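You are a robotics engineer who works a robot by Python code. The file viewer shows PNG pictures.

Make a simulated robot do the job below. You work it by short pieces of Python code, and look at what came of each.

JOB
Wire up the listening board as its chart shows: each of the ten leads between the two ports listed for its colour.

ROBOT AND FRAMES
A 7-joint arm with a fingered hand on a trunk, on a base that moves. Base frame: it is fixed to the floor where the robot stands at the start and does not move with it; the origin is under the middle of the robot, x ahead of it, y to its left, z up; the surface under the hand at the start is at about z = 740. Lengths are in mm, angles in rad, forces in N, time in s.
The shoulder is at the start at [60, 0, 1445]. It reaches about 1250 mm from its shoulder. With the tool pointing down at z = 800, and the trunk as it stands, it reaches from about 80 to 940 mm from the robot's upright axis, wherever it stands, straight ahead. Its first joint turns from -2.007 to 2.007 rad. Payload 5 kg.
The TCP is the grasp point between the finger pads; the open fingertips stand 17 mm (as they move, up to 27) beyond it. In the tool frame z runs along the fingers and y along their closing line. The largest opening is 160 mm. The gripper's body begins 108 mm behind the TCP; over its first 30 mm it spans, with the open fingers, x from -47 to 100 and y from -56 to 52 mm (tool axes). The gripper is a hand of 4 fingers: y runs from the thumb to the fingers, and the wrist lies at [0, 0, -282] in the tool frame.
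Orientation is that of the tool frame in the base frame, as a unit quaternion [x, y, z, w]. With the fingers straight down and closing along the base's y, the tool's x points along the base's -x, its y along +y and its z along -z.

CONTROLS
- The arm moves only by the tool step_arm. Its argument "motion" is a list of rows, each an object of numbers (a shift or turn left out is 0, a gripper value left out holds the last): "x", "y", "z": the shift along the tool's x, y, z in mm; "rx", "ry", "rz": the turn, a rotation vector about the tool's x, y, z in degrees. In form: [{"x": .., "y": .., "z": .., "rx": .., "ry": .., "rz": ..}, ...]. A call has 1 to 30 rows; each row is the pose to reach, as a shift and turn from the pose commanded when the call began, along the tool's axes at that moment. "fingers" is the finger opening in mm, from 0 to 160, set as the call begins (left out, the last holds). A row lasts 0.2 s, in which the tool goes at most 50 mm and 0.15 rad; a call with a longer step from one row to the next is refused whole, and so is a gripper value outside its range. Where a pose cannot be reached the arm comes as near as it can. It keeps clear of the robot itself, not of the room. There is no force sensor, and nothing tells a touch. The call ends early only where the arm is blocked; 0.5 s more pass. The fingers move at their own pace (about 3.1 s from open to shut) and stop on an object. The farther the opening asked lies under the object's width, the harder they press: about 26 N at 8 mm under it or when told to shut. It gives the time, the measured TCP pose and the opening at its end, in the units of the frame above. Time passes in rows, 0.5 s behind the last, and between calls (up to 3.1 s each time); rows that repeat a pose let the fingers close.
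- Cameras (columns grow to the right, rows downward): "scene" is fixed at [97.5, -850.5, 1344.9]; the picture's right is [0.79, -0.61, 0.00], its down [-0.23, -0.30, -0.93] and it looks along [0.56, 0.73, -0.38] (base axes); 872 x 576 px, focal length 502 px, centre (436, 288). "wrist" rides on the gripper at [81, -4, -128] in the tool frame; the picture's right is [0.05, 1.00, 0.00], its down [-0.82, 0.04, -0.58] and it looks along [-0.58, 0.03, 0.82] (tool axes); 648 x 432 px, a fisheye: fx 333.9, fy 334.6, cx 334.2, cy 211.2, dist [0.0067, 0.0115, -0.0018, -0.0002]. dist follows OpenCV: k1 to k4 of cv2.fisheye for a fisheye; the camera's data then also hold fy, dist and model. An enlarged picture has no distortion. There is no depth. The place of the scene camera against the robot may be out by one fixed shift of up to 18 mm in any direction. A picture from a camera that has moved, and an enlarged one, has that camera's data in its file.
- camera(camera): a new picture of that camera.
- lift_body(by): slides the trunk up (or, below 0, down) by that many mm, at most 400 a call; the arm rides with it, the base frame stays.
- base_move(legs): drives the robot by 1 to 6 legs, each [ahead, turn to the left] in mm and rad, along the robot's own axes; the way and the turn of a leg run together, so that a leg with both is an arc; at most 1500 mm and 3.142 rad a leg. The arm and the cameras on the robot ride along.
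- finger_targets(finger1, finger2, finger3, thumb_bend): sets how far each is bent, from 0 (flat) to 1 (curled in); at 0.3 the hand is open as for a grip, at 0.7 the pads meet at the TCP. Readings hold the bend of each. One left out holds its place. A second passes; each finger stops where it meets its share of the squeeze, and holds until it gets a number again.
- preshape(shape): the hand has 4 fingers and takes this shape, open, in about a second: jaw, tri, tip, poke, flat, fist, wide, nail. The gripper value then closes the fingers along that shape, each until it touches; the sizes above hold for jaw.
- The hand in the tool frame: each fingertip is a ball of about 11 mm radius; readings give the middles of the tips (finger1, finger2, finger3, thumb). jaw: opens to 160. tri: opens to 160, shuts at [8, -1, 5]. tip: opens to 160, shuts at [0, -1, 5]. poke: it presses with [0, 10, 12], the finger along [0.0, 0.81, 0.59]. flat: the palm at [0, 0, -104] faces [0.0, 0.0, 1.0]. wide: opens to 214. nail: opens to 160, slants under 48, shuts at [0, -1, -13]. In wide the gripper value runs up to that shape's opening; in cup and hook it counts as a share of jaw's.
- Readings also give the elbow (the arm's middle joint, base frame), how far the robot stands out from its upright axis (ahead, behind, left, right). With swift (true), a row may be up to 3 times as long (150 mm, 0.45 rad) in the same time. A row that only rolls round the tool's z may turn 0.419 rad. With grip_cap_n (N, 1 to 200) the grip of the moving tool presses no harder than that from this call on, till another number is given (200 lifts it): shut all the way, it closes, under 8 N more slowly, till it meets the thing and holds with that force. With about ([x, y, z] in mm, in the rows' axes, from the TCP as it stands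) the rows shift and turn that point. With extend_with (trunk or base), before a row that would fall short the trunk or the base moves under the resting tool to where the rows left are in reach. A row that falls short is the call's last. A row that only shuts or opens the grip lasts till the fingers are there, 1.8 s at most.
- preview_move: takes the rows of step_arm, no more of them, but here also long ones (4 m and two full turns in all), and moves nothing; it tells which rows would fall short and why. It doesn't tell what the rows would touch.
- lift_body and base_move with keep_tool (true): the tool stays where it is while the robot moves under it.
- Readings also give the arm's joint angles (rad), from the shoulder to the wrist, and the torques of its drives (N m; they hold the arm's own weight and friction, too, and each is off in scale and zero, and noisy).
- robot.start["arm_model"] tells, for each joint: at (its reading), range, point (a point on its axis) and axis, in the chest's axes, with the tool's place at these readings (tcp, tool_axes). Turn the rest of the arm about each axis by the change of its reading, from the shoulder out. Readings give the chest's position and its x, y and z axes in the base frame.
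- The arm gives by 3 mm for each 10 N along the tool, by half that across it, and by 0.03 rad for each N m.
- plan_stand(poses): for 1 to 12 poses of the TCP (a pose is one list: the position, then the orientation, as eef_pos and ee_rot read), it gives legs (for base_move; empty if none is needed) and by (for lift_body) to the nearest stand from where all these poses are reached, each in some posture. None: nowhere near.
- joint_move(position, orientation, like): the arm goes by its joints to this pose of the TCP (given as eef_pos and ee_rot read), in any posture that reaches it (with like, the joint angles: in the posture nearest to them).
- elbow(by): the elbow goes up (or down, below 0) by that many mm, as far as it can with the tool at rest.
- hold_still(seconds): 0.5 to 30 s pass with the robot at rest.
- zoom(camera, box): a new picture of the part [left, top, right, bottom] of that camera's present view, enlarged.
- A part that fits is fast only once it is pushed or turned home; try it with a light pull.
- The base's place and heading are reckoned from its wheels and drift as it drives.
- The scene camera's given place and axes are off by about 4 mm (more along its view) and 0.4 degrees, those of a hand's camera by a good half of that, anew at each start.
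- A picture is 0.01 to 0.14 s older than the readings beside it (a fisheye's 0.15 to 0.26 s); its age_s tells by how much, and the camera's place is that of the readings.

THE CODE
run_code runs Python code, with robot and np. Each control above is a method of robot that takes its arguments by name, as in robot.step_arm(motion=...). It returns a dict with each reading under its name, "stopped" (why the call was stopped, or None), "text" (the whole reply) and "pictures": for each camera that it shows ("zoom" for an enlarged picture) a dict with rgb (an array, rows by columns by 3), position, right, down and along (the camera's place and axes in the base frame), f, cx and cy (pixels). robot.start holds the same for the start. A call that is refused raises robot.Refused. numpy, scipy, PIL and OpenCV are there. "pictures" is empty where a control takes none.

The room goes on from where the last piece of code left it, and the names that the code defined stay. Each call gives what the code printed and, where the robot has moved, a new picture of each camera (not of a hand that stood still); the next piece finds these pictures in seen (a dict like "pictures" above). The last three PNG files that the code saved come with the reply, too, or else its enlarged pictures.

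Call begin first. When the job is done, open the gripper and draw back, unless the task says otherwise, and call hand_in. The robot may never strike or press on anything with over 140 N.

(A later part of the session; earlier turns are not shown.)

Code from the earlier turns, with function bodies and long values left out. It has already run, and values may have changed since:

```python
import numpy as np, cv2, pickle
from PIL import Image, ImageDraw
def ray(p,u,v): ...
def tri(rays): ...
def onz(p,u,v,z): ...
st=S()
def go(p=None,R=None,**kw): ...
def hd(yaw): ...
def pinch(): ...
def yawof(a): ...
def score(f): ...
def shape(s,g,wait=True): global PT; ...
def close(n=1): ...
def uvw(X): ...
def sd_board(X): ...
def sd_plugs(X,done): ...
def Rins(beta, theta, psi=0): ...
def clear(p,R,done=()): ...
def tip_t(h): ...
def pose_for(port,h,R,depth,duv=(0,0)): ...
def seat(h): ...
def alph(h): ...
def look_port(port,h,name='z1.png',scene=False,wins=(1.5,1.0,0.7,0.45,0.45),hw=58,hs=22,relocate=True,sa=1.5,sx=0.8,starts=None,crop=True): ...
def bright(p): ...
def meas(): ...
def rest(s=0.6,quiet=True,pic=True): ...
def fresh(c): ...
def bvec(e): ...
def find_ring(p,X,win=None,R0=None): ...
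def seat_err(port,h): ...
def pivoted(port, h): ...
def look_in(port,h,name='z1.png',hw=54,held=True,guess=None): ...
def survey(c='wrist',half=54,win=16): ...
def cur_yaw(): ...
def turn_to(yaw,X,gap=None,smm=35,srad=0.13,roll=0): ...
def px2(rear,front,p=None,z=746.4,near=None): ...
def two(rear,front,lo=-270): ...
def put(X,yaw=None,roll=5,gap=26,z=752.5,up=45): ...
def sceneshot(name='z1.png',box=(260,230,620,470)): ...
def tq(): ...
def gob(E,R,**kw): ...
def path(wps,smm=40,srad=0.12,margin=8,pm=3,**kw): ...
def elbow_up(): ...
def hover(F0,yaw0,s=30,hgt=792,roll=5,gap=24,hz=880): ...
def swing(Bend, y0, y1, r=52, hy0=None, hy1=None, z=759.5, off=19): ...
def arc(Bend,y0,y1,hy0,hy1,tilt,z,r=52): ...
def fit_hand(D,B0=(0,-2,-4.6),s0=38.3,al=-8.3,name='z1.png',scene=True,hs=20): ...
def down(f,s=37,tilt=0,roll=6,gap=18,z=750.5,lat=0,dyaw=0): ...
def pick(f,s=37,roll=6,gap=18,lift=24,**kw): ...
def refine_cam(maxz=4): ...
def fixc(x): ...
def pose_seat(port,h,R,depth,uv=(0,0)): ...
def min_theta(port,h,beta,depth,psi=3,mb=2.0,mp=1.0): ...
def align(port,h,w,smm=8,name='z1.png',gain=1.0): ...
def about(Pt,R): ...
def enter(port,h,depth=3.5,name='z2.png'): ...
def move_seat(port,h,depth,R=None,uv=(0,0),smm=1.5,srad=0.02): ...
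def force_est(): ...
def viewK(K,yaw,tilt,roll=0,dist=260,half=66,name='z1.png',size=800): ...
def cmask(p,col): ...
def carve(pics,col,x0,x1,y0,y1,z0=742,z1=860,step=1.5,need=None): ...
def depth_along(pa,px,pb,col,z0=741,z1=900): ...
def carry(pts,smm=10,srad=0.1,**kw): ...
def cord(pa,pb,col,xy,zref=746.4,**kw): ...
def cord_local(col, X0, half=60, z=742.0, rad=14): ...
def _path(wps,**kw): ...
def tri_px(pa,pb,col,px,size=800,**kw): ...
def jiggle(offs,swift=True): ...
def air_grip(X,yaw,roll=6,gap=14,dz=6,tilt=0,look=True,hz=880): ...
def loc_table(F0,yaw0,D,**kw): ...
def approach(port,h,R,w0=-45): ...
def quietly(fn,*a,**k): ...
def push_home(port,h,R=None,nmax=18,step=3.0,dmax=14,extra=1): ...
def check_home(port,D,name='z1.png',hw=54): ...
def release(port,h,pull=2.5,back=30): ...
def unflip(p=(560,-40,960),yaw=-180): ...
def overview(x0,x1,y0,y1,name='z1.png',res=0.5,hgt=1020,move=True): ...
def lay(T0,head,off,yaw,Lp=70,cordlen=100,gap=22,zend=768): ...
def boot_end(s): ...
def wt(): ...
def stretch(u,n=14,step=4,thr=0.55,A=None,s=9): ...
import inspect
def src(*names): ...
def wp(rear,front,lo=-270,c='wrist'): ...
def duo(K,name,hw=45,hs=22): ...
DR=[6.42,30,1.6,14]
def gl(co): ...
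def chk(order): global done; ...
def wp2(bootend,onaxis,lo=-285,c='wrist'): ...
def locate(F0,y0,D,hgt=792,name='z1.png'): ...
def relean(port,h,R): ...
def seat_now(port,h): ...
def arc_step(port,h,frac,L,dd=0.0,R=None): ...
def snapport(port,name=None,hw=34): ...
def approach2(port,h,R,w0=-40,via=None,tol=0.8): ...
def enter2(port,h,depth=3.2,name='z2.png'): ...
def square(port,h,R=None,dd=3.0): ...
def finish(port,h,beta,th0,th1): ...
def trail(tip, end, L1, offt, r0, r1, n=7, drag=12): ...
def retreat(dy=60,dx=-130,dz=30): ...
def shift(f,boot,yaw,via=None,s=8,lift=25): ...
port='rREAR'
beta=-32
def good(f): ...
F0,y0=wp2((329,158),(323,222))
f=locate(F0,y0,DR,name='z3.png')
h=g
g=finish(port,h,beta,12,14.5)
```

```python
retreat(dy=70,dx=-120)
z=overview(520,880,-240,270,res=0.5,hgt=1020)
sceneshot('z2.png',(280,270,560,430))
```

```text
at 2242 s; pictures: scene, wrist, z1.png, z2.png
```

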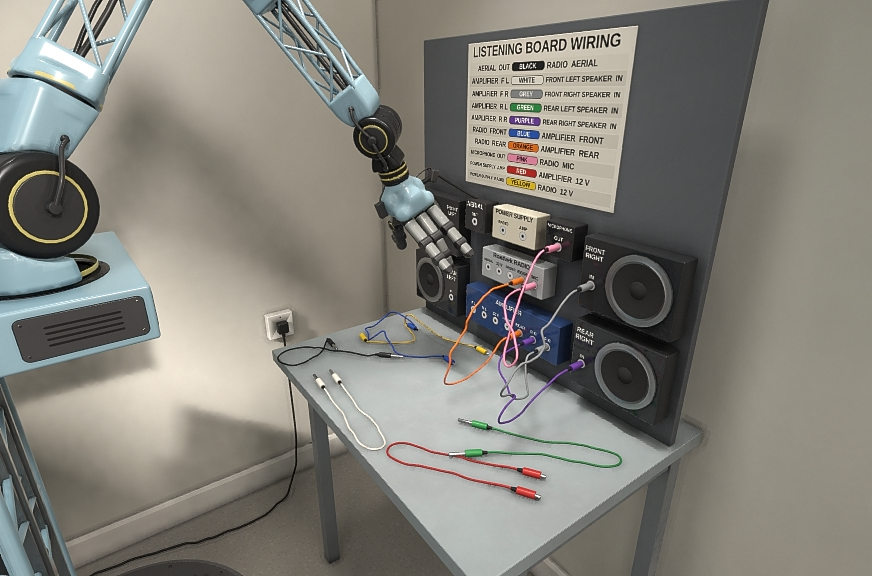

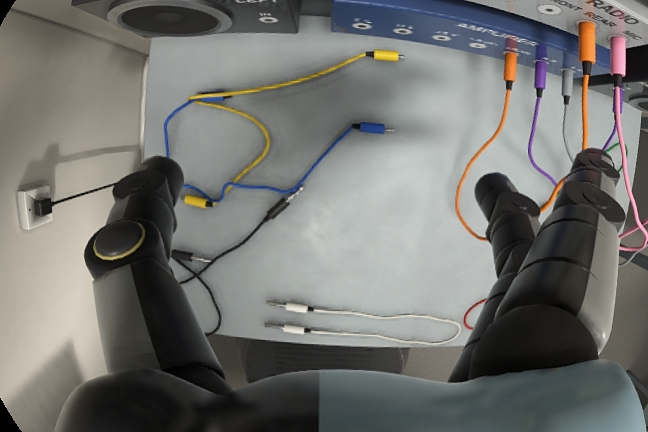

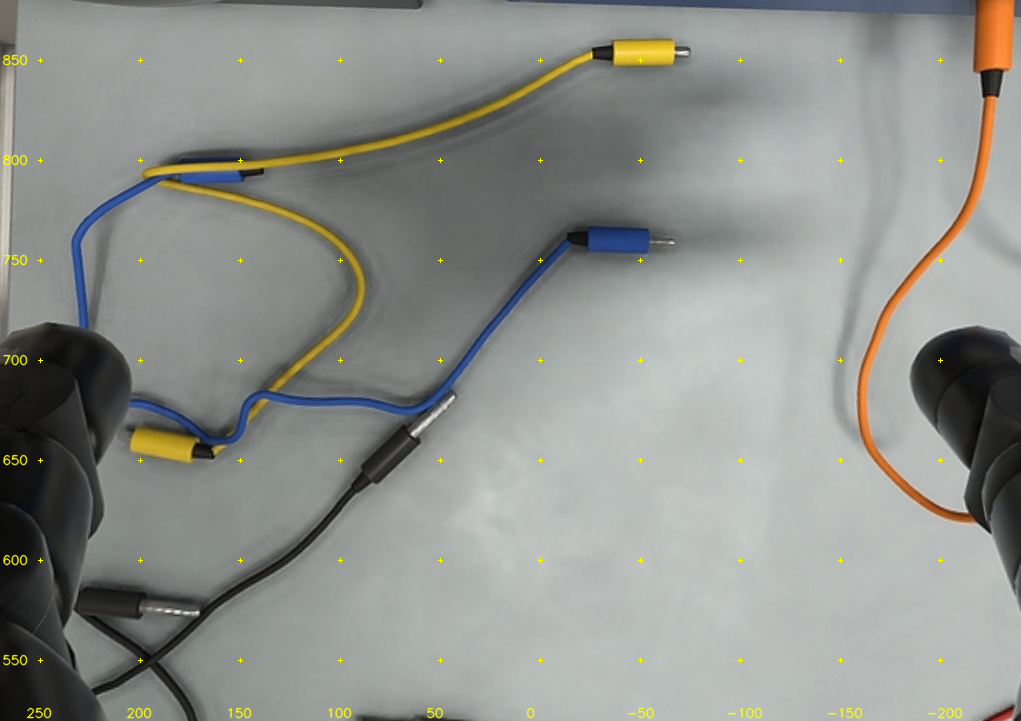

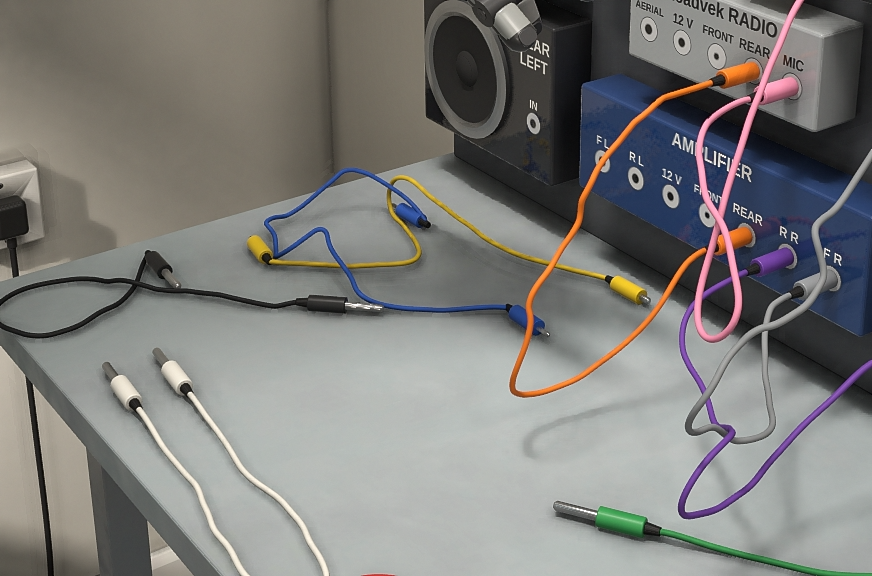

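```python
shape('nail',14)
hover((720,22),-218,s=0,gap=14,hgt=800)
c_=cord_local('blue',(720,22)); sceneshot('z1.png',(380,330,480,385))
```

```text
q [-0.567, 1.115, -0.705, 1.731, 0.934, 0.728, 1.611]
cord at [719.42  21.32] yaw -220.2 width 3.8
at 2252 s; pictures: scene, wrist, z1.png
```

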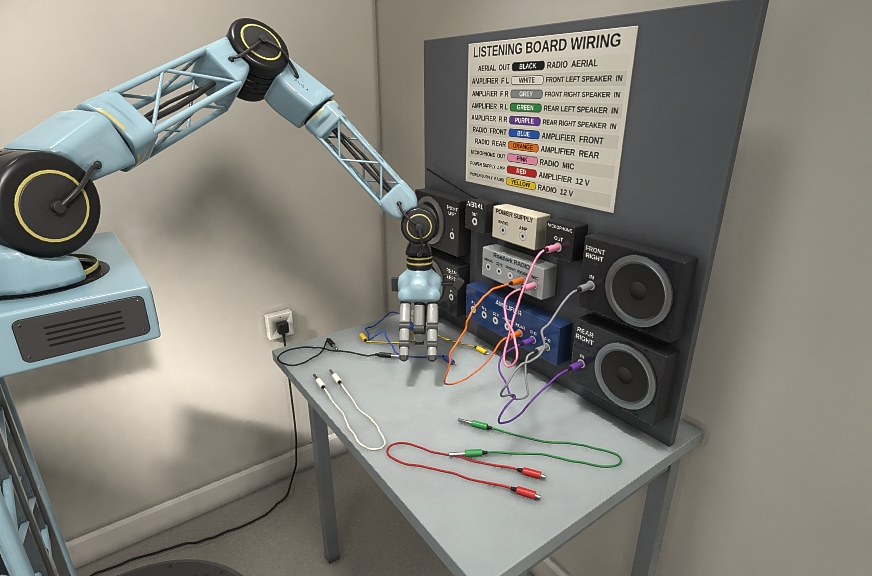

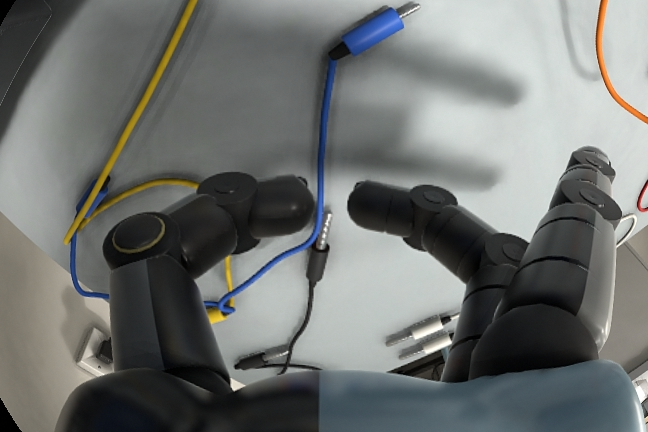

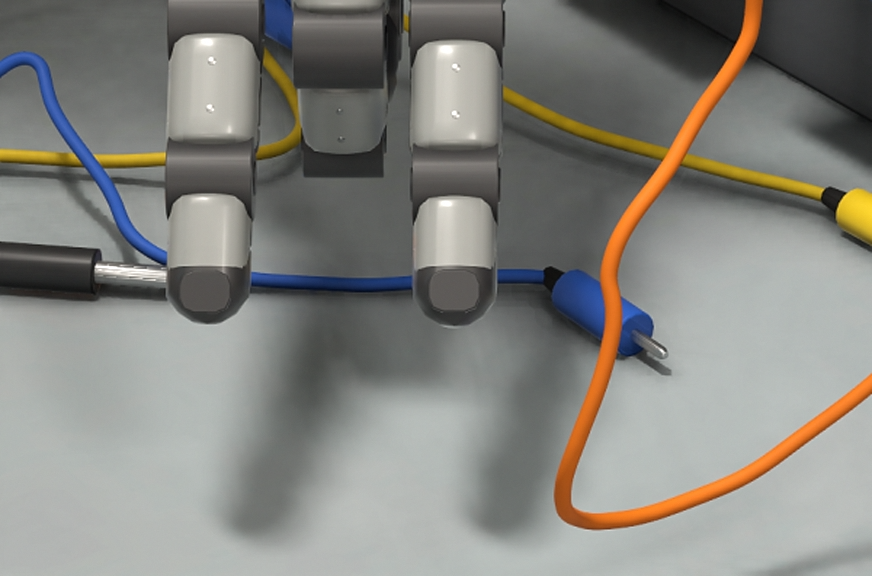

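```python
def draglay(Q0,yaw,zt=822,dist=92,gap=16,up=70):
    rr=(yaw,0,0); uu=hd(yaw); Q0=np.array([Q0[0],Q0[1],0.])
    carry([(Q0+[0,0,zt+28],rr)],smm=12,srad=0.08); rest(1.0)
    carry([(Q0+uu*8+[0,0,zt],rr),(Q0+uu*40+[0,0,zt-17],rr),(Q0+uu*65+[0,0,780],rr),(Q0+uu*(dist-12)+[0,0,762],rr),(Q0+uu*dist+[0,0,756],(yaw,0,5))],smm=10)
    go(fingers=gap,quiet=True); go(st.p+[0,0,up],smm=15,quiet=True); rest()
down(c_,s=0,gap=12,z=750.3); close(2)
carry([((715,22,800),(-222,0,5)),((660,-10,860),(-245,0,0))],smm=12)
draglay((606,-70),-268)
elbow_up(); sceneshot('z1.png',(300,290,520,430))
```

```text
down err along -0.0 left 0.0 z -0.8 tips z [764.59 750.86 764.91 749.8 ] gap 12.6
closed gap 0.0 span 17.3 [  0.    6.9 -10.3] [  0.2 -10.4 -13.9]
at 2273 s; pictures: scene, wrist, z1.png
```

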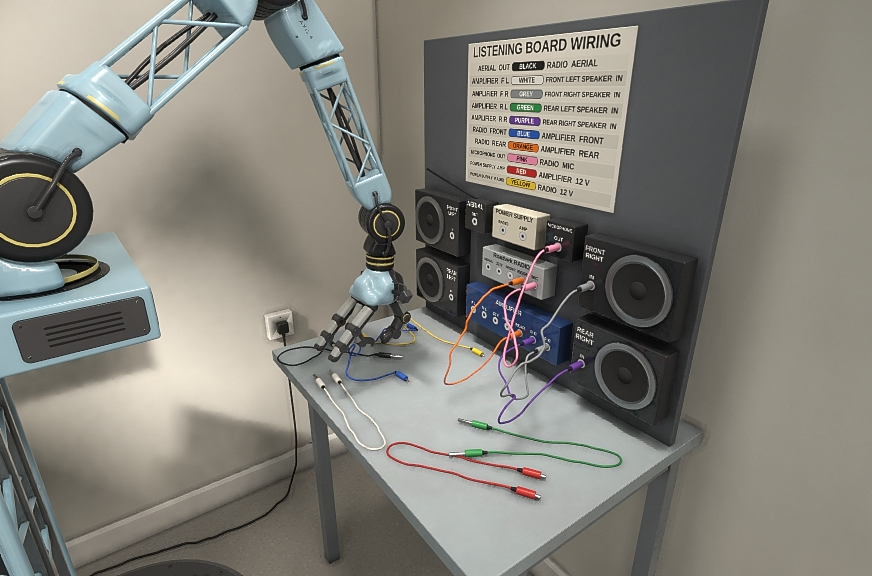

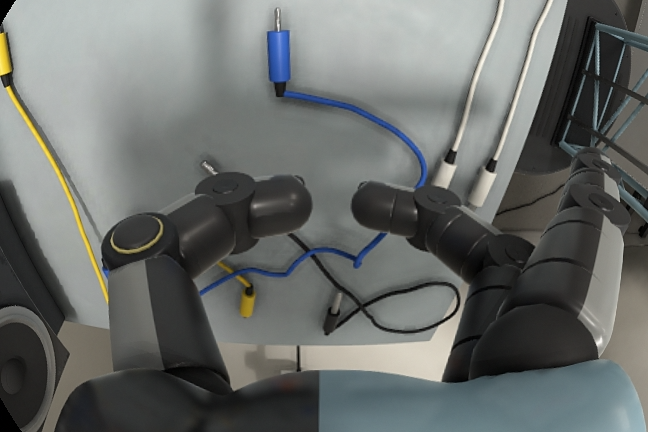

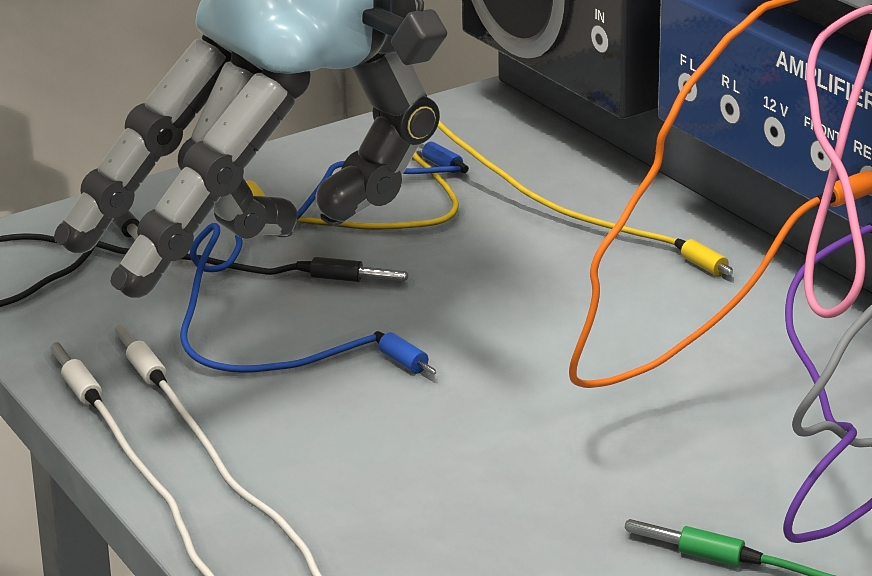

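```python
F0,y0=wp2((280,96),(279,30),lo=-200)
Bt=F0-40*hd(y0); Cd=onz(seen['wrist'],345,105,742); print(Bt,Cd,yawof(Bt-Cd))
f=locate(F0,y0,DR,name='z3.png')
ya=yawof(Bt-Cd)
F0,y0=shift(f,Bt[:2]+hd(ya)[:2]*6,ya-6,lift=15)
```

```text
F [631.61 -43.58 746.4 ] yaw -87.04420146104516
[629.55  -3.64 746.4 ] [589.7    1.43 742.  ] -7.245075867961516
q [0.162, 0.862, 0.157, 2.073, -0.716, 0.164, 0.59]
plug F [634.72 -43.39 746.4 ] yaw -85.8 pitch -0.0 [[24, 0, 0, 0, 0]]
plug F [634.39 -39.05 746.4 ] yaw -85.9 pitch -0.0 [[21, 0, 0, 1, 0]]
[634.72 -43.39 746.4 ] -85.8 [[24, 0, 0, 0, 0]]
down err along -0.1 left 0.8 z 5.7 tips z [775.24 762.61 775.21 756.13] gap 18.1
closed gap 0.2 span 18.2 [  0.3   6.5 -16.3] [ -0.4 -11.7 -12.4]
20.5
at 2301 s; pictures: scene, wrist, z1.png, z3.png
```

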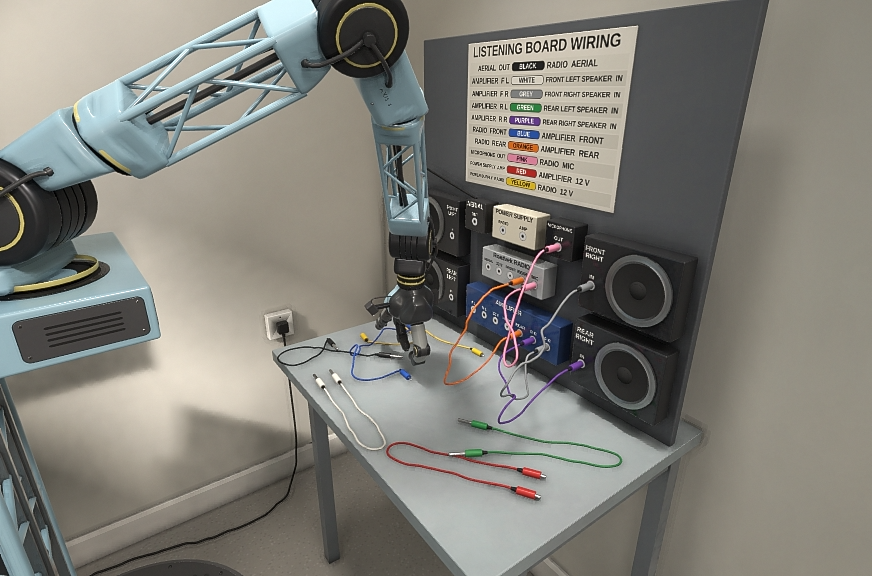

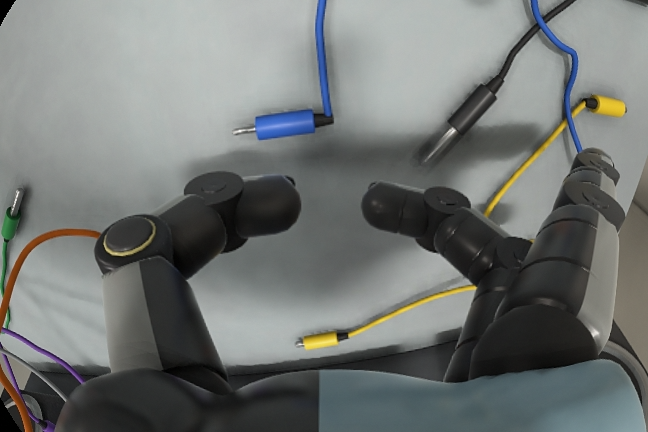

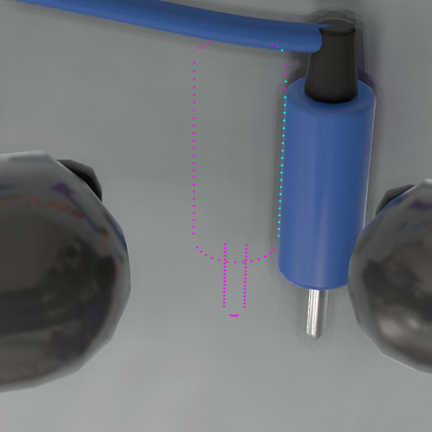

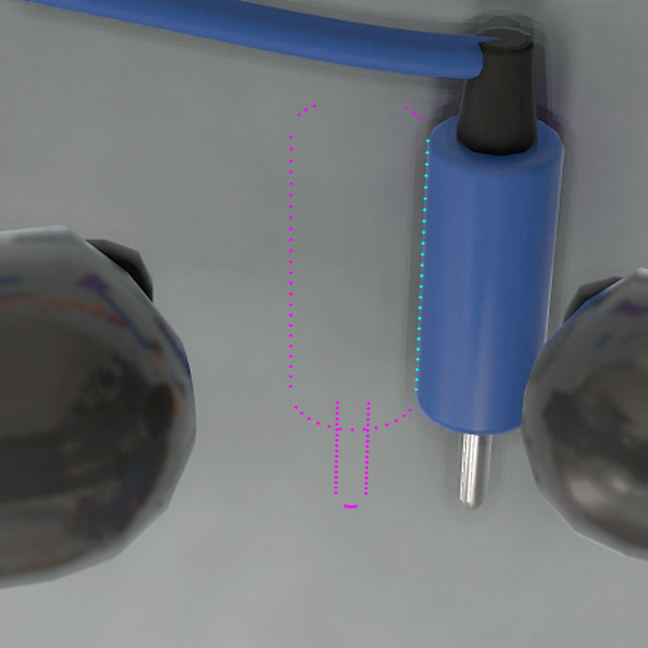

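```python
def locate(F0,y0,D,hgt=792,name='z1.png',need=True):
    shape('nail',None); hover(F0,y0,s=30,hgt=hgt); f=quietly(loc_table,F0,y0,D)
    if not good(f):
        for dl in (7,-7,13,-13,19,-19):
            g=quietly(loc_table,F0+dl*hd(y0+90),y0,D,pics=f['pics'])
            if score(g)>score(f): f=g
            if good(f): break
    if np.linalg.norm(f['F']-F0)>7 and good(f):
        y1=cur_yaw()+(yawof(f['a'])-cur_yaw()+180)%360-180; hover(f['F'],y1,s=30,hgt=hgt,hz=hgt); f=quietly(loc_table,f['F'],y1,D)
    print(f['F'],'%.1f'%yawof(f['a']),f['inl']); Image.fromarray(f['ov']).save(name)
    if need and not good(f): raise RuntimeError('poor fit')
    return f
F0,y0=wp2((333,120),(258,128),lo=-200)
Bt=F0-40*hd(y0); Cd=onz(seen['wrist'],321,30,742); ya=yawof(Bt-Cd); print(Bt,Cd,ya)
f=locate(F0,y0,DR,name='z3.png')
Bt=f['F']-40*f['a']
F0,y0=shift(f,Bt[:2]+hd(ya)[:2]*6,ya-4,lift=15)
```

```text
F [637.68 -44.59 746.4 ] yaw -96.90277431043617
[642.48  -4.88 746.4 ] [596.89  -1.88 742.  ] -3.761089554456627
q [0.161, 0.876, 0.164, 2.04, -0.75, 0.192, 0.794]
[639.22 -43.42 746.37] -95.6 [[48, 22, 12, 1, 4]]
down err along 0.3 left -0.7 z -0.6 tips z [767.73 754.12 768.16 751.13] gap 18.3
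closed gap 6.7 span 29.9 [ -0.4  13.  -12.2] [  0.1 -16.9 -14.6]
29.9
at 2323 s; pictures: scene, wrist, z1.png, z3.png
```

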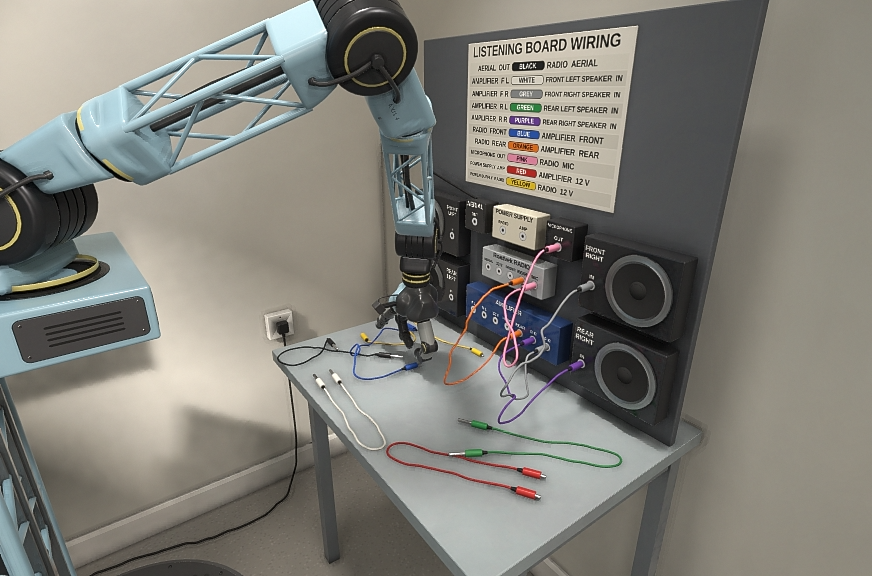

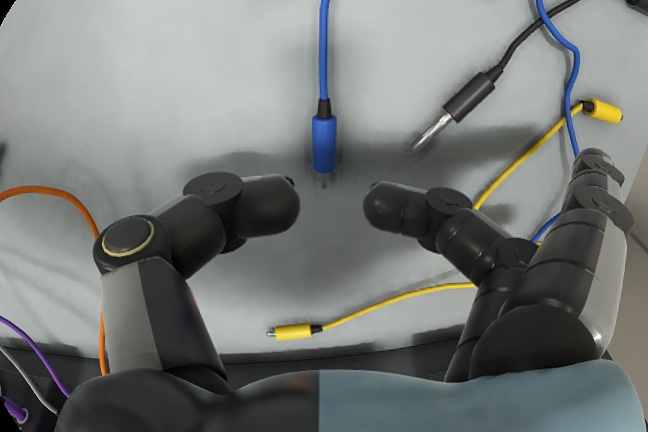

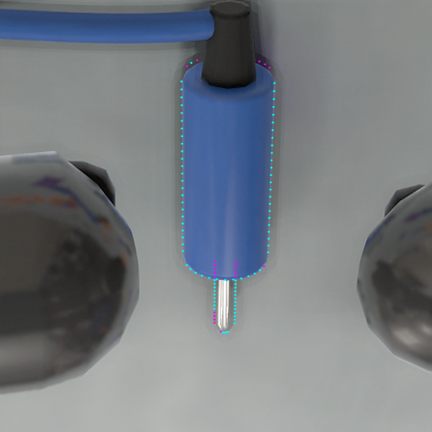

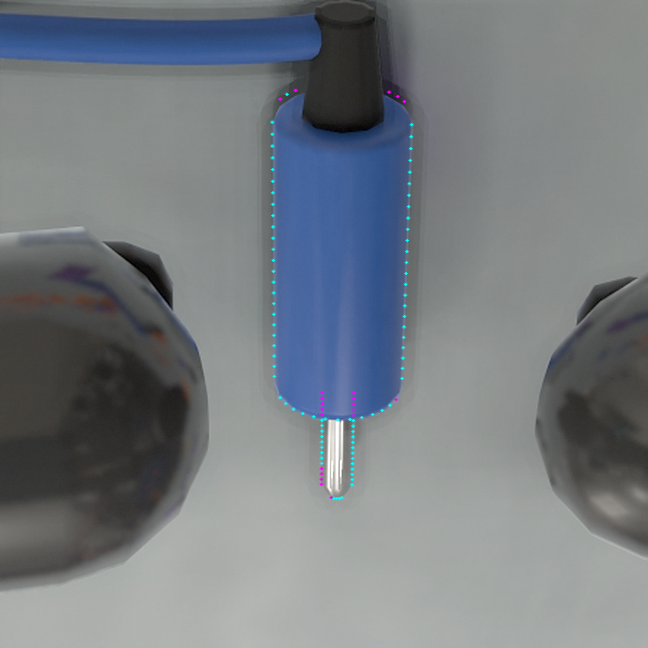

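```python
F0,y0=wp2((324,99),(324,170))
f=locate(F0,y0,DR,name='z3.png')
pick(f,s=37,gap=18)
carry([((660,30,900),(-15,0,5)),((710,90,1080),(-30,0,0)),((720,110,1170),(-40,0,0))],smm=18,srad=0.1); rest(); sceneshot('z2.png',(300,200,520,400))
```

```text
F [685.46  -8.03 746.4 ] yaw -5.713421657618596
q [0.595, 1.052, 0.684, 1.953, -1.124, 0.553, -0.62]
[685.36  -7.83 746.39] -6.3 [[48, 12, 12, 0, 5]]
down err along -1.8 left 0.3 z 0.2 tips z [765.54 752.14 766.23 750.62] gap 18.9
closed gap 0.0 span 23.3 [  0.6   8.8 -11.8] [  0.3 -14.5 -14.3]
span 22.6
at 2341 s; pictures: scene, wrist, z1.png, z3.png, z2.png
```

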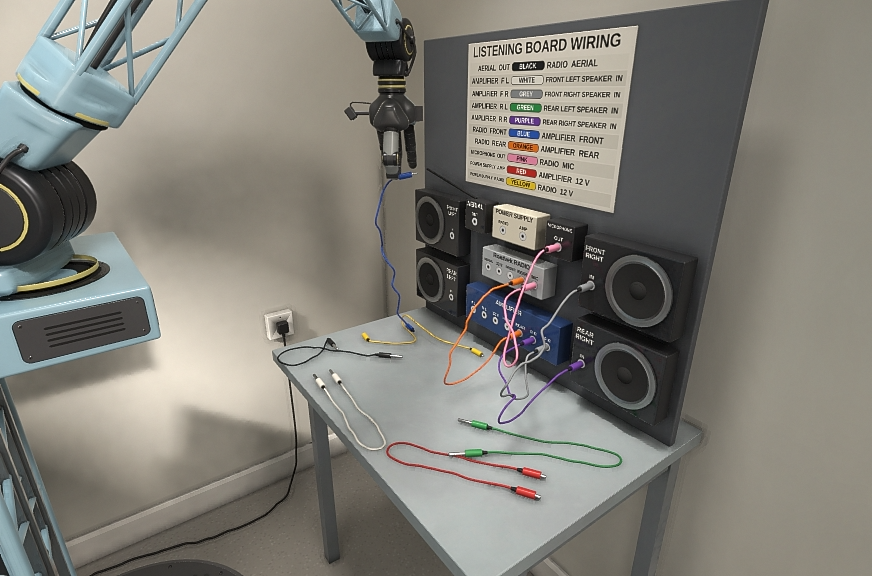

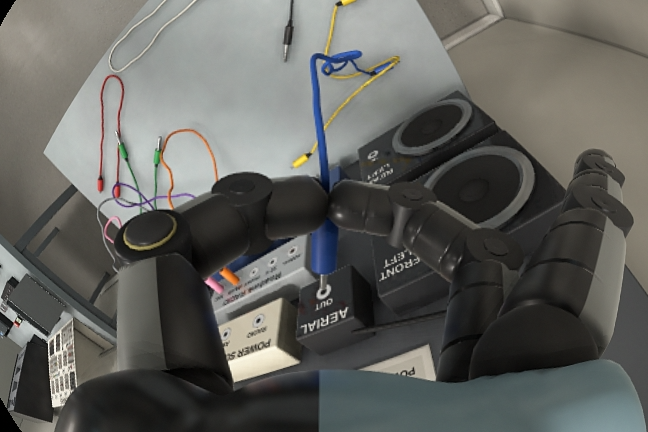

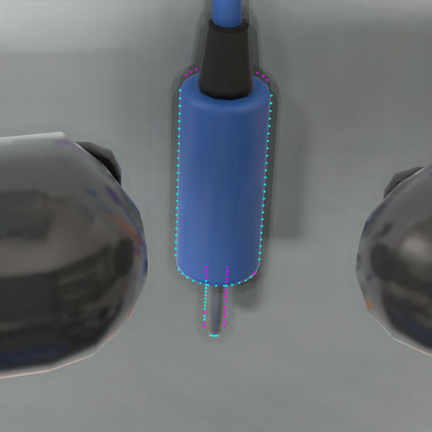

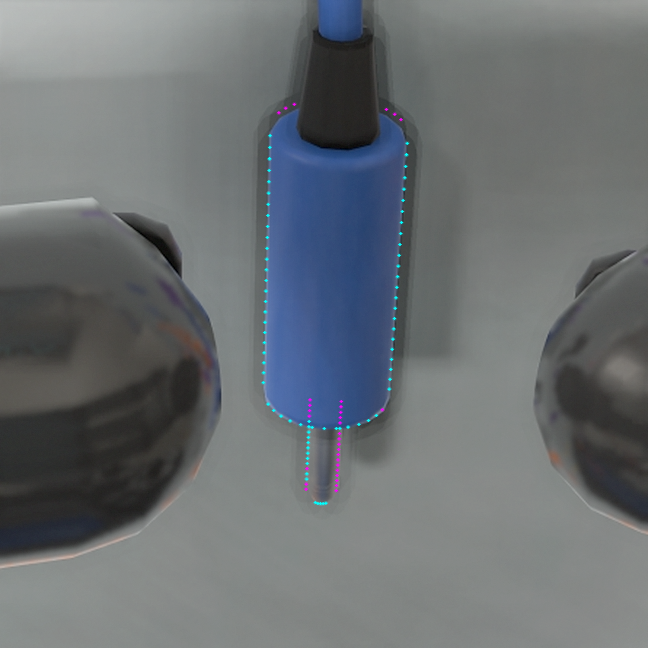

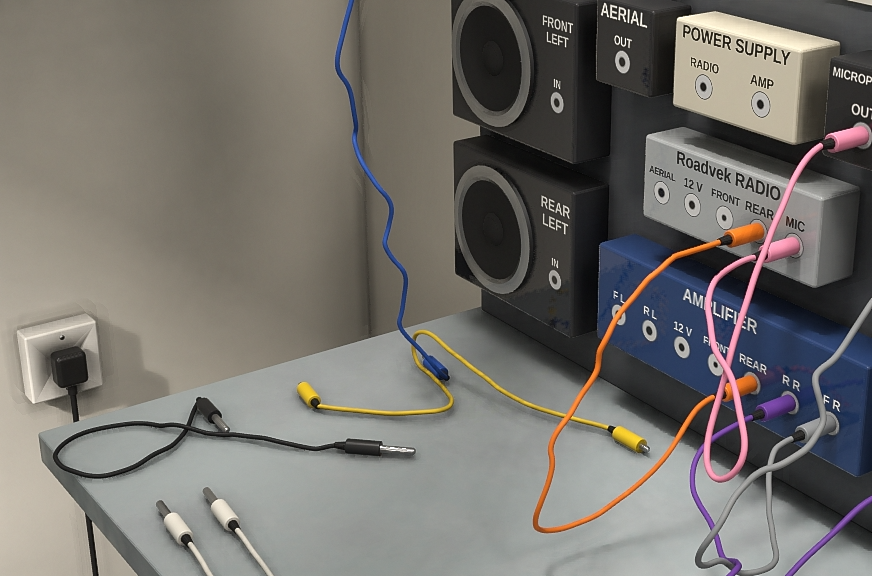

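```python
carry([((735,110,1250),(-35,0,0)),((730,100,1320),(-35,0,0))],smm=10,srad=0.1); rest(2.0); sceneshot('z2.png',(300,200,520,400))
```

```text
at 2347 s; pictures: scene, wrist, z2.png
```

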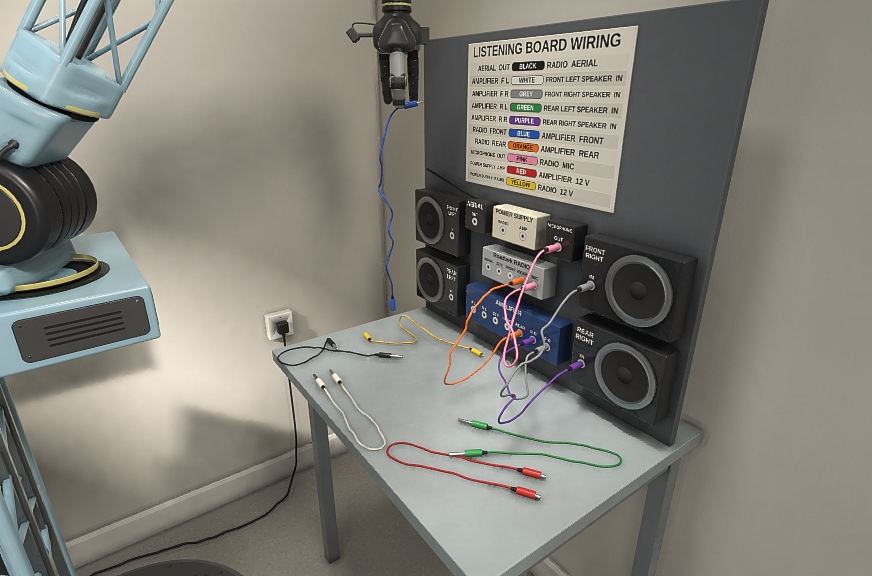

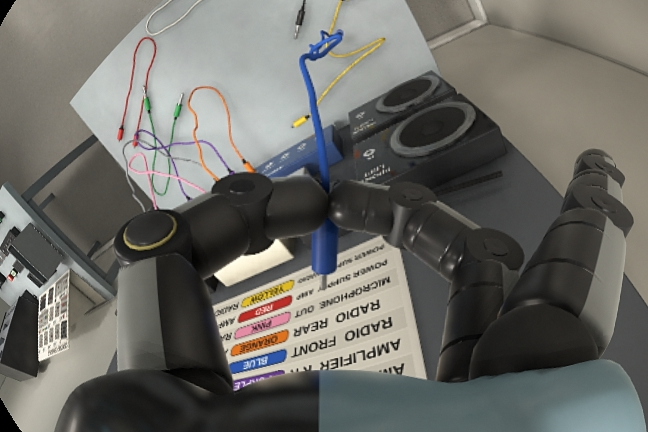

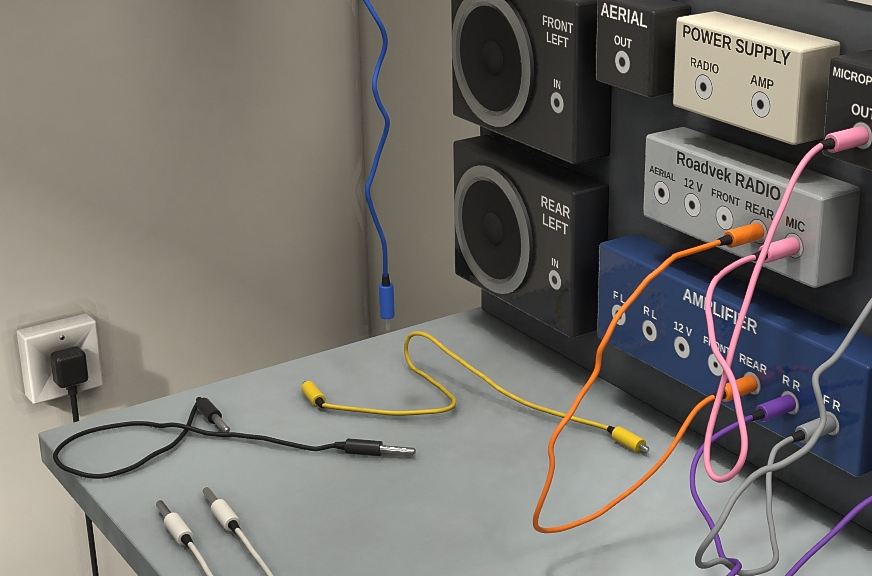

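```python
sc,wr=seen['scene'],seen['wrist']
T1=tri([ray(sc,393,318),ray(wr,324,32)]); print(T1); T1=T1[0]; Xp=pinch(); L1=Xp[2]-T1[2]; offt=meas()[1].T@((T1-Xp)*[1,1,0]); print(L1,offt)
L1=min(max(L1,470),520)
trail((535,0),(715,-10,960),L1,np.array([45,0,0.]),(-20,0,0),(-35,-5,-10))
sceneshot('z2.png',(300,220,560,440)); h=fit_hand(DR,s0=40)
port='aFRONT'; beta=-34; print([min_theta(port,h,beta,d) for d in (0,5,14)])
```

```text
(array([695.06, 101.02, 811.97]), [0.05061450920001577, 0.05061450919981447])
508.16135535409626 [ 26.81 -18.9   -0.13]
seat [-2.53 -3.6 ] s 40.5 alpha -12.3 side 0.7 [[35, 15, 1, 0, 0], [36, 17, 13, 2, 1]] span 22.6
[(np.float64(6.0), array([ 2.8, 21.9, 26.4])), (np.float64(8.0), array([ 2.3, 20.6, 25.4])), (np.float64(12.0), array([ 2.6, 19.7, 23.2]))]
at 2360 s; pictures: scene, wrist, z2.png, z1.png
```

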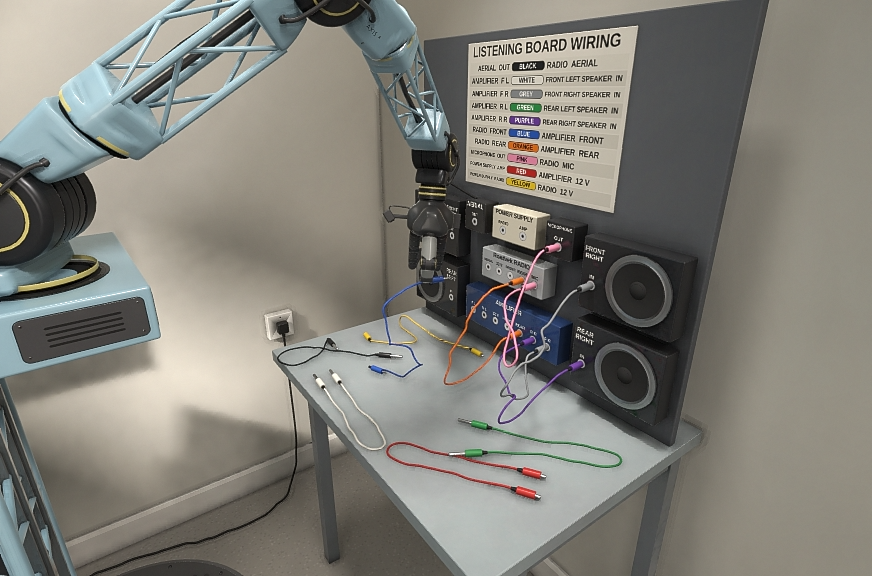

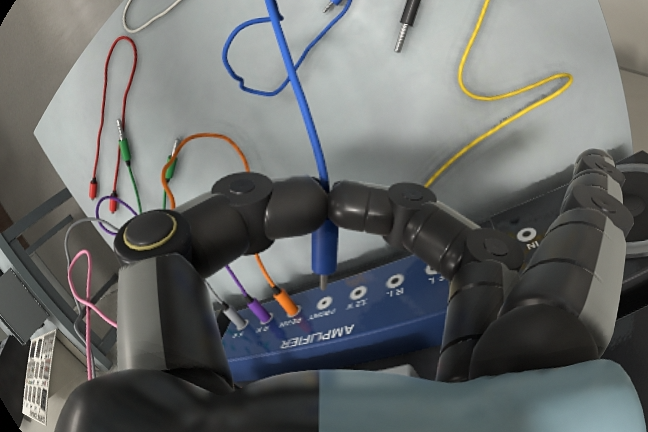

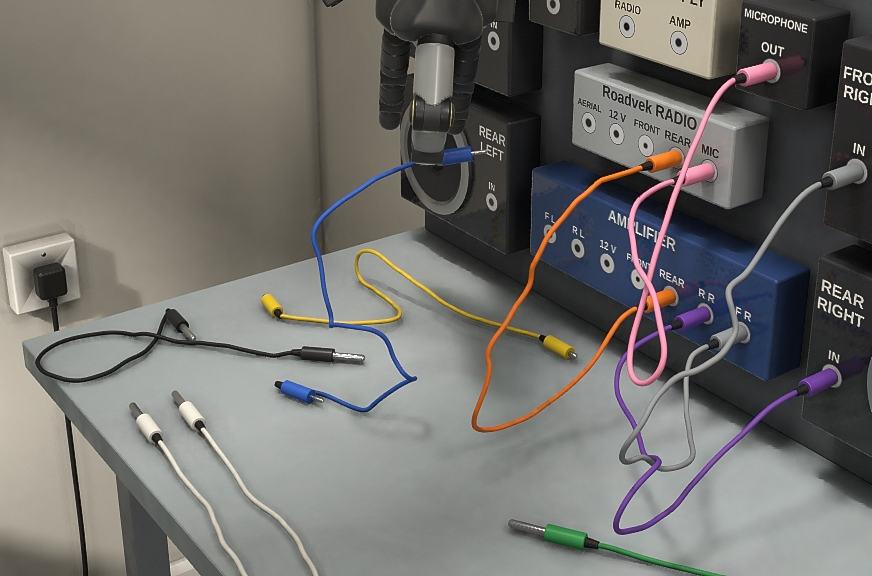

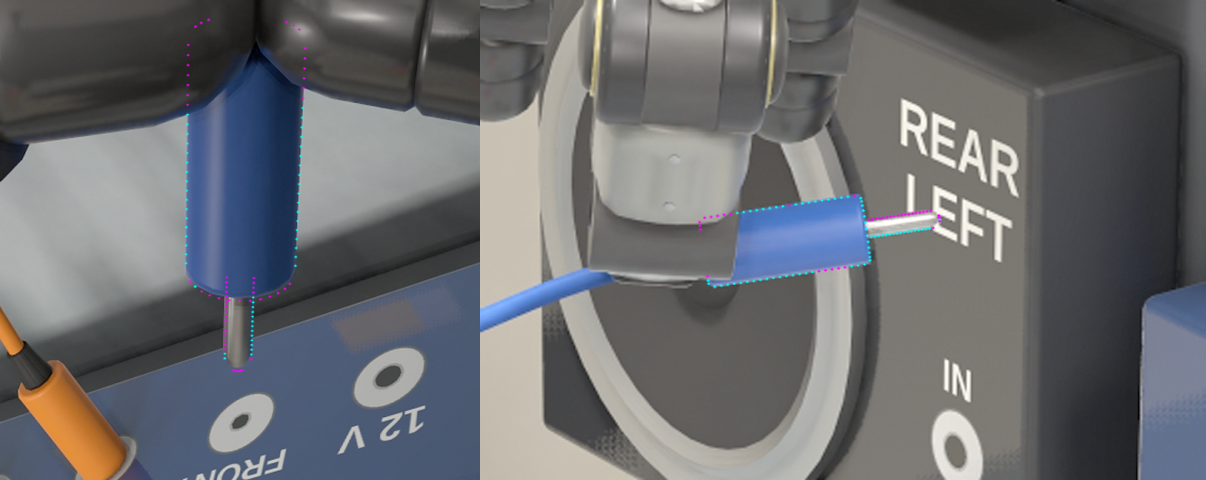

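```python
elbow_up()
h=approach2(port,h,Rins(beta,9.5,3),w0=-26,via=(-70,15,-32)); g=enter2(port,h,depth=3.8)
```

```text
ring 17.63/120 tip-port u,v,w [  2.4   -1.75 -28.07] axis u,v deg [-14.95  15.15] | seat [-2.56 -3.59] s 39.7 alpha -12.0 side 0.9 shift [-0.48  1.12 -0.92] [[33, 14, 13, 0, 5]] span 22.6
ring 17.60/114 tip-port u,v,w [ -0.97  -0.58 -12.26] axis u,v deg [-15.03  15.  ] | seat [-2.64 -3.6 ] s 39.7 alpha -12.0 side 1.1 shift [ 0.09  1.42 -0.97] [[29, 14, 11, 0, 2]] span 22.6
ring 17.64/112 tip-port u,v,w [-0.12  0.33 -3.54] axis u,v deg [-14.85  15.06] | seat [-2.56 -3.59] s 39.8 alpha -11.9 side 0.9 shift [ 0.62 -0.84 -0.72] [[29, 17, 13, 0, 5]] span 22.6
ring 17.58/109 tip-port u,v,w [-0.17  0.11  2.39] axis u,v deg [-14.6   15.42] | seat [-2.47 -3.59] s 39.6 alpha -12.1 side 0.6 shift [-0.04 -0.68 -0.89] [[30, 24, 13, 0, 5]] span 22.6
wrist torque change 1.0 clear 3.0
at 2373 s; pictures: scene, wrist, z1.png, z2.png
```

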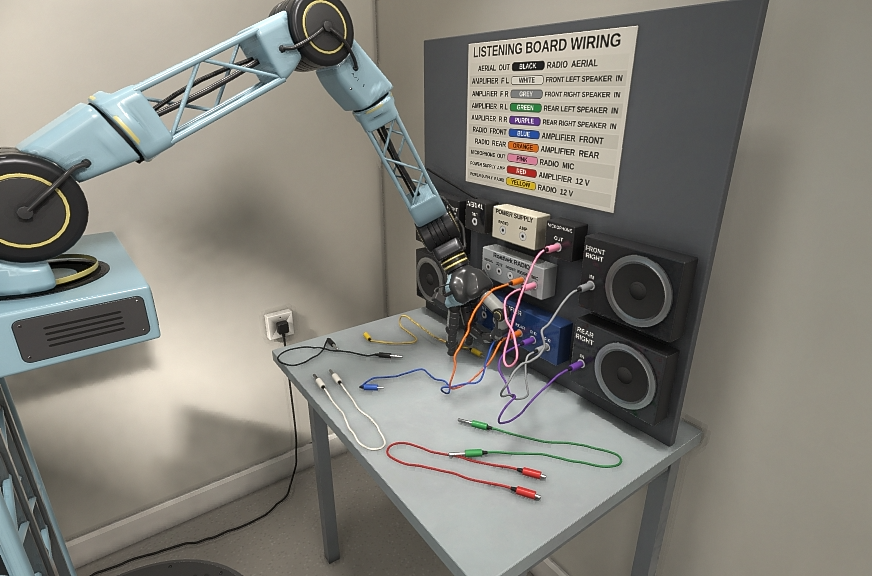

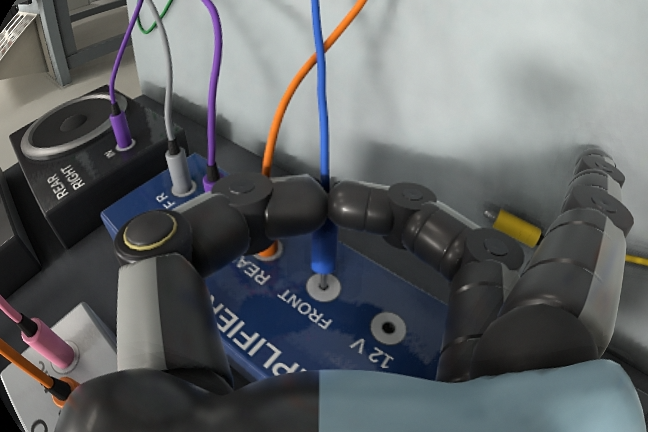

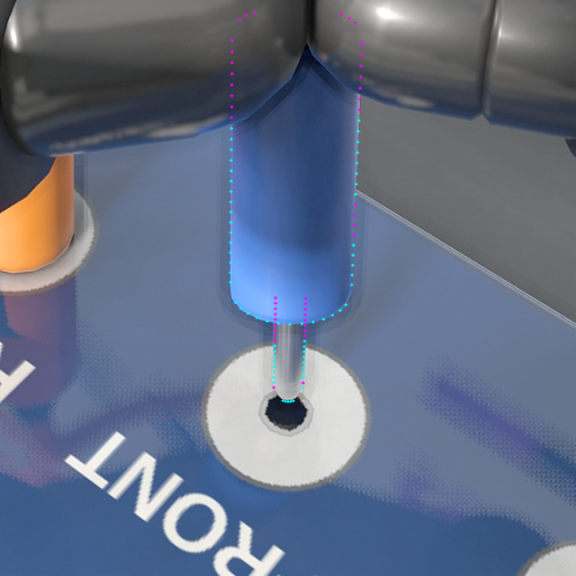

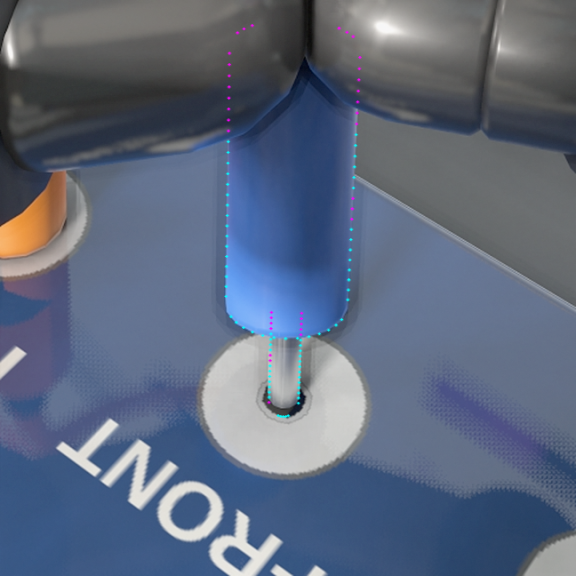

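```python
h=g; g=finish(port,h,beta,12,14.5)
```

```text
seat [  7.82 -10.39 -49.58] clear 4.5 [-1.13, -46.65, 0.07, -11.17, -1.18, 0.2, -0.22] defl [-3.21 -0.33 -2.57] span 22.6
seat [  3.7   -4.66 -48.99] clear 4.2 [-2.0, -45.65, -0.27, -10.69, -1.1, 0.16, -0.19] defl [-2.36 -0.14 -2.04] span 22.3
seat [  0.4    0.02 -49.16] clear 9.7 [-1.96, -46.65, -0.22, -11.49, -1.13, 0.02, -0.18] defl [-3.21 -0.49 -2.01] span 22.5
ring 84 body gap 9.6 axis u,v deg [-0.09 -2.63] seat u,v,w [  0.13   1.28 -48.27] s 38.7 [[23, 0, 13, 0, 0]] span 22.5
start gap 9.5 axis [0.12 0.6 ] [[20, 0, 13, 0, 0]]
gap 7.5 give 0.7 seat [  1.02   0.22 -45.81] tq 0.6 clear [14.2 20.6] inl [20, 12] span 22.6
gap 5.3 give 1.0 seat [  0.74  -0.6  -43.11] tq 1.2 clear [11.5 20. ] inl [20, 11] span 22.6
gap 4.4 give 3.6 seat [  0.78  -0.01 -42.66] tq 1.9 clear [10.7 19.2] inl [16, 10] span 22.6
gap 0.7 give 2.6 seat [ -0.44   0.21 -38.97] tq 2.4 clear [ 6.9 21.4] inl [18, 10] span 22.6
gap -0.3 give 3.3 seat [ -0.19  -0.13 -37.61] tq 2.8 clear [ 5.4 20. ] inl [18, 11] span 22.6
light pull: tq 0.8 gap -0.1
aFRONT ring 75 gap 0.15 [[48, 0, 12, 2, 0]]
['sRR', 'aFR', 'aRR', 'sFR', 'rMIC', 'MIC', 'aREAR', 'rREAR', 'aFRONT']
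at 2395 s; pictures: scene, wrist, z3.png, z1.png
```

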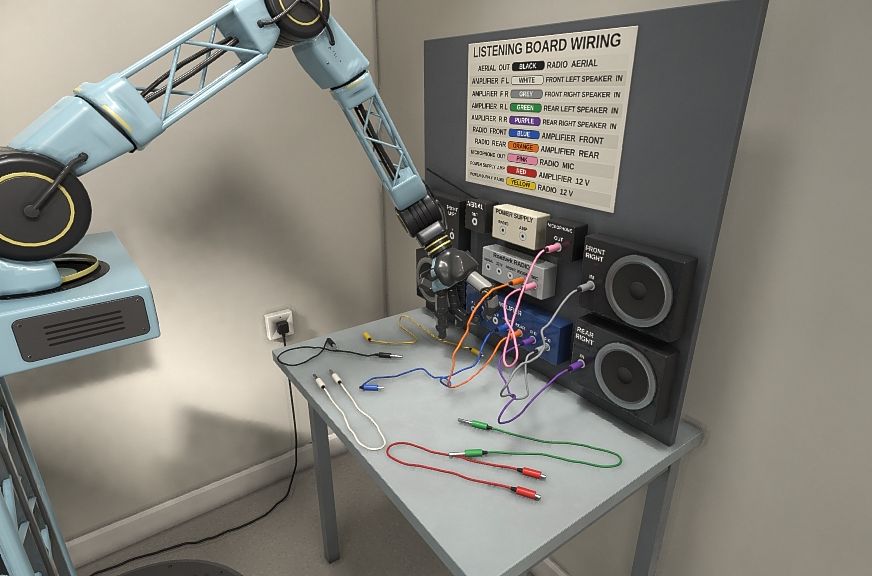

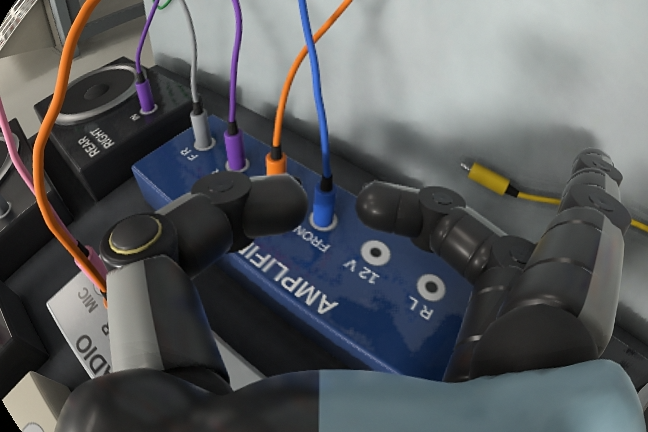

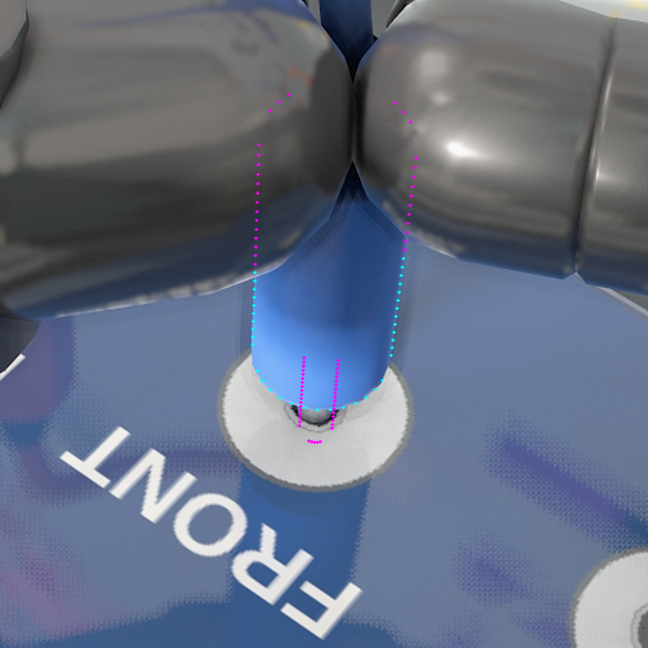

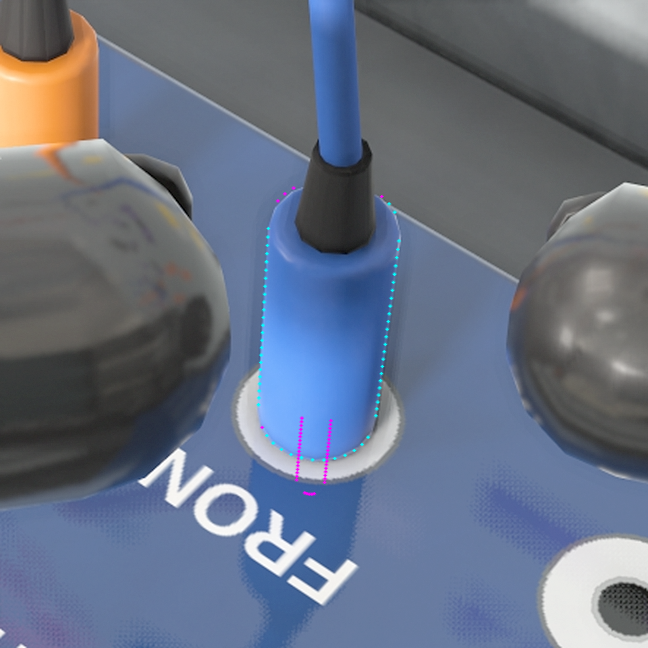

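```python
s_=inspect.getsource(push_home).replace("if g['gapw']<0.7:","gp=log[-1] if log else 99; log.append(g['gapw'])\n        if g['gapw']<0.2 or (g['gapw']<0.9 and abs(g['gapw']-gp)<0.25):")
PH_SRC=s_; exec(s_)
retreat(dy=70,dx=-120)
F0,y0=wp((364,386),(377,388),c='scene'); 
hover(F0,y0,s=25,hgt=815); sceneshot('z2.png',(330,340,480,420))
```

```text
F [552.82 -51.94 746.4 ] yaw -52.47240261938245
q [0.188, 0.764, 0.098, 2.29, -0.332, 0.026, -0.443]
at 2403 s; pictures: scene, wrist, z2.png
```

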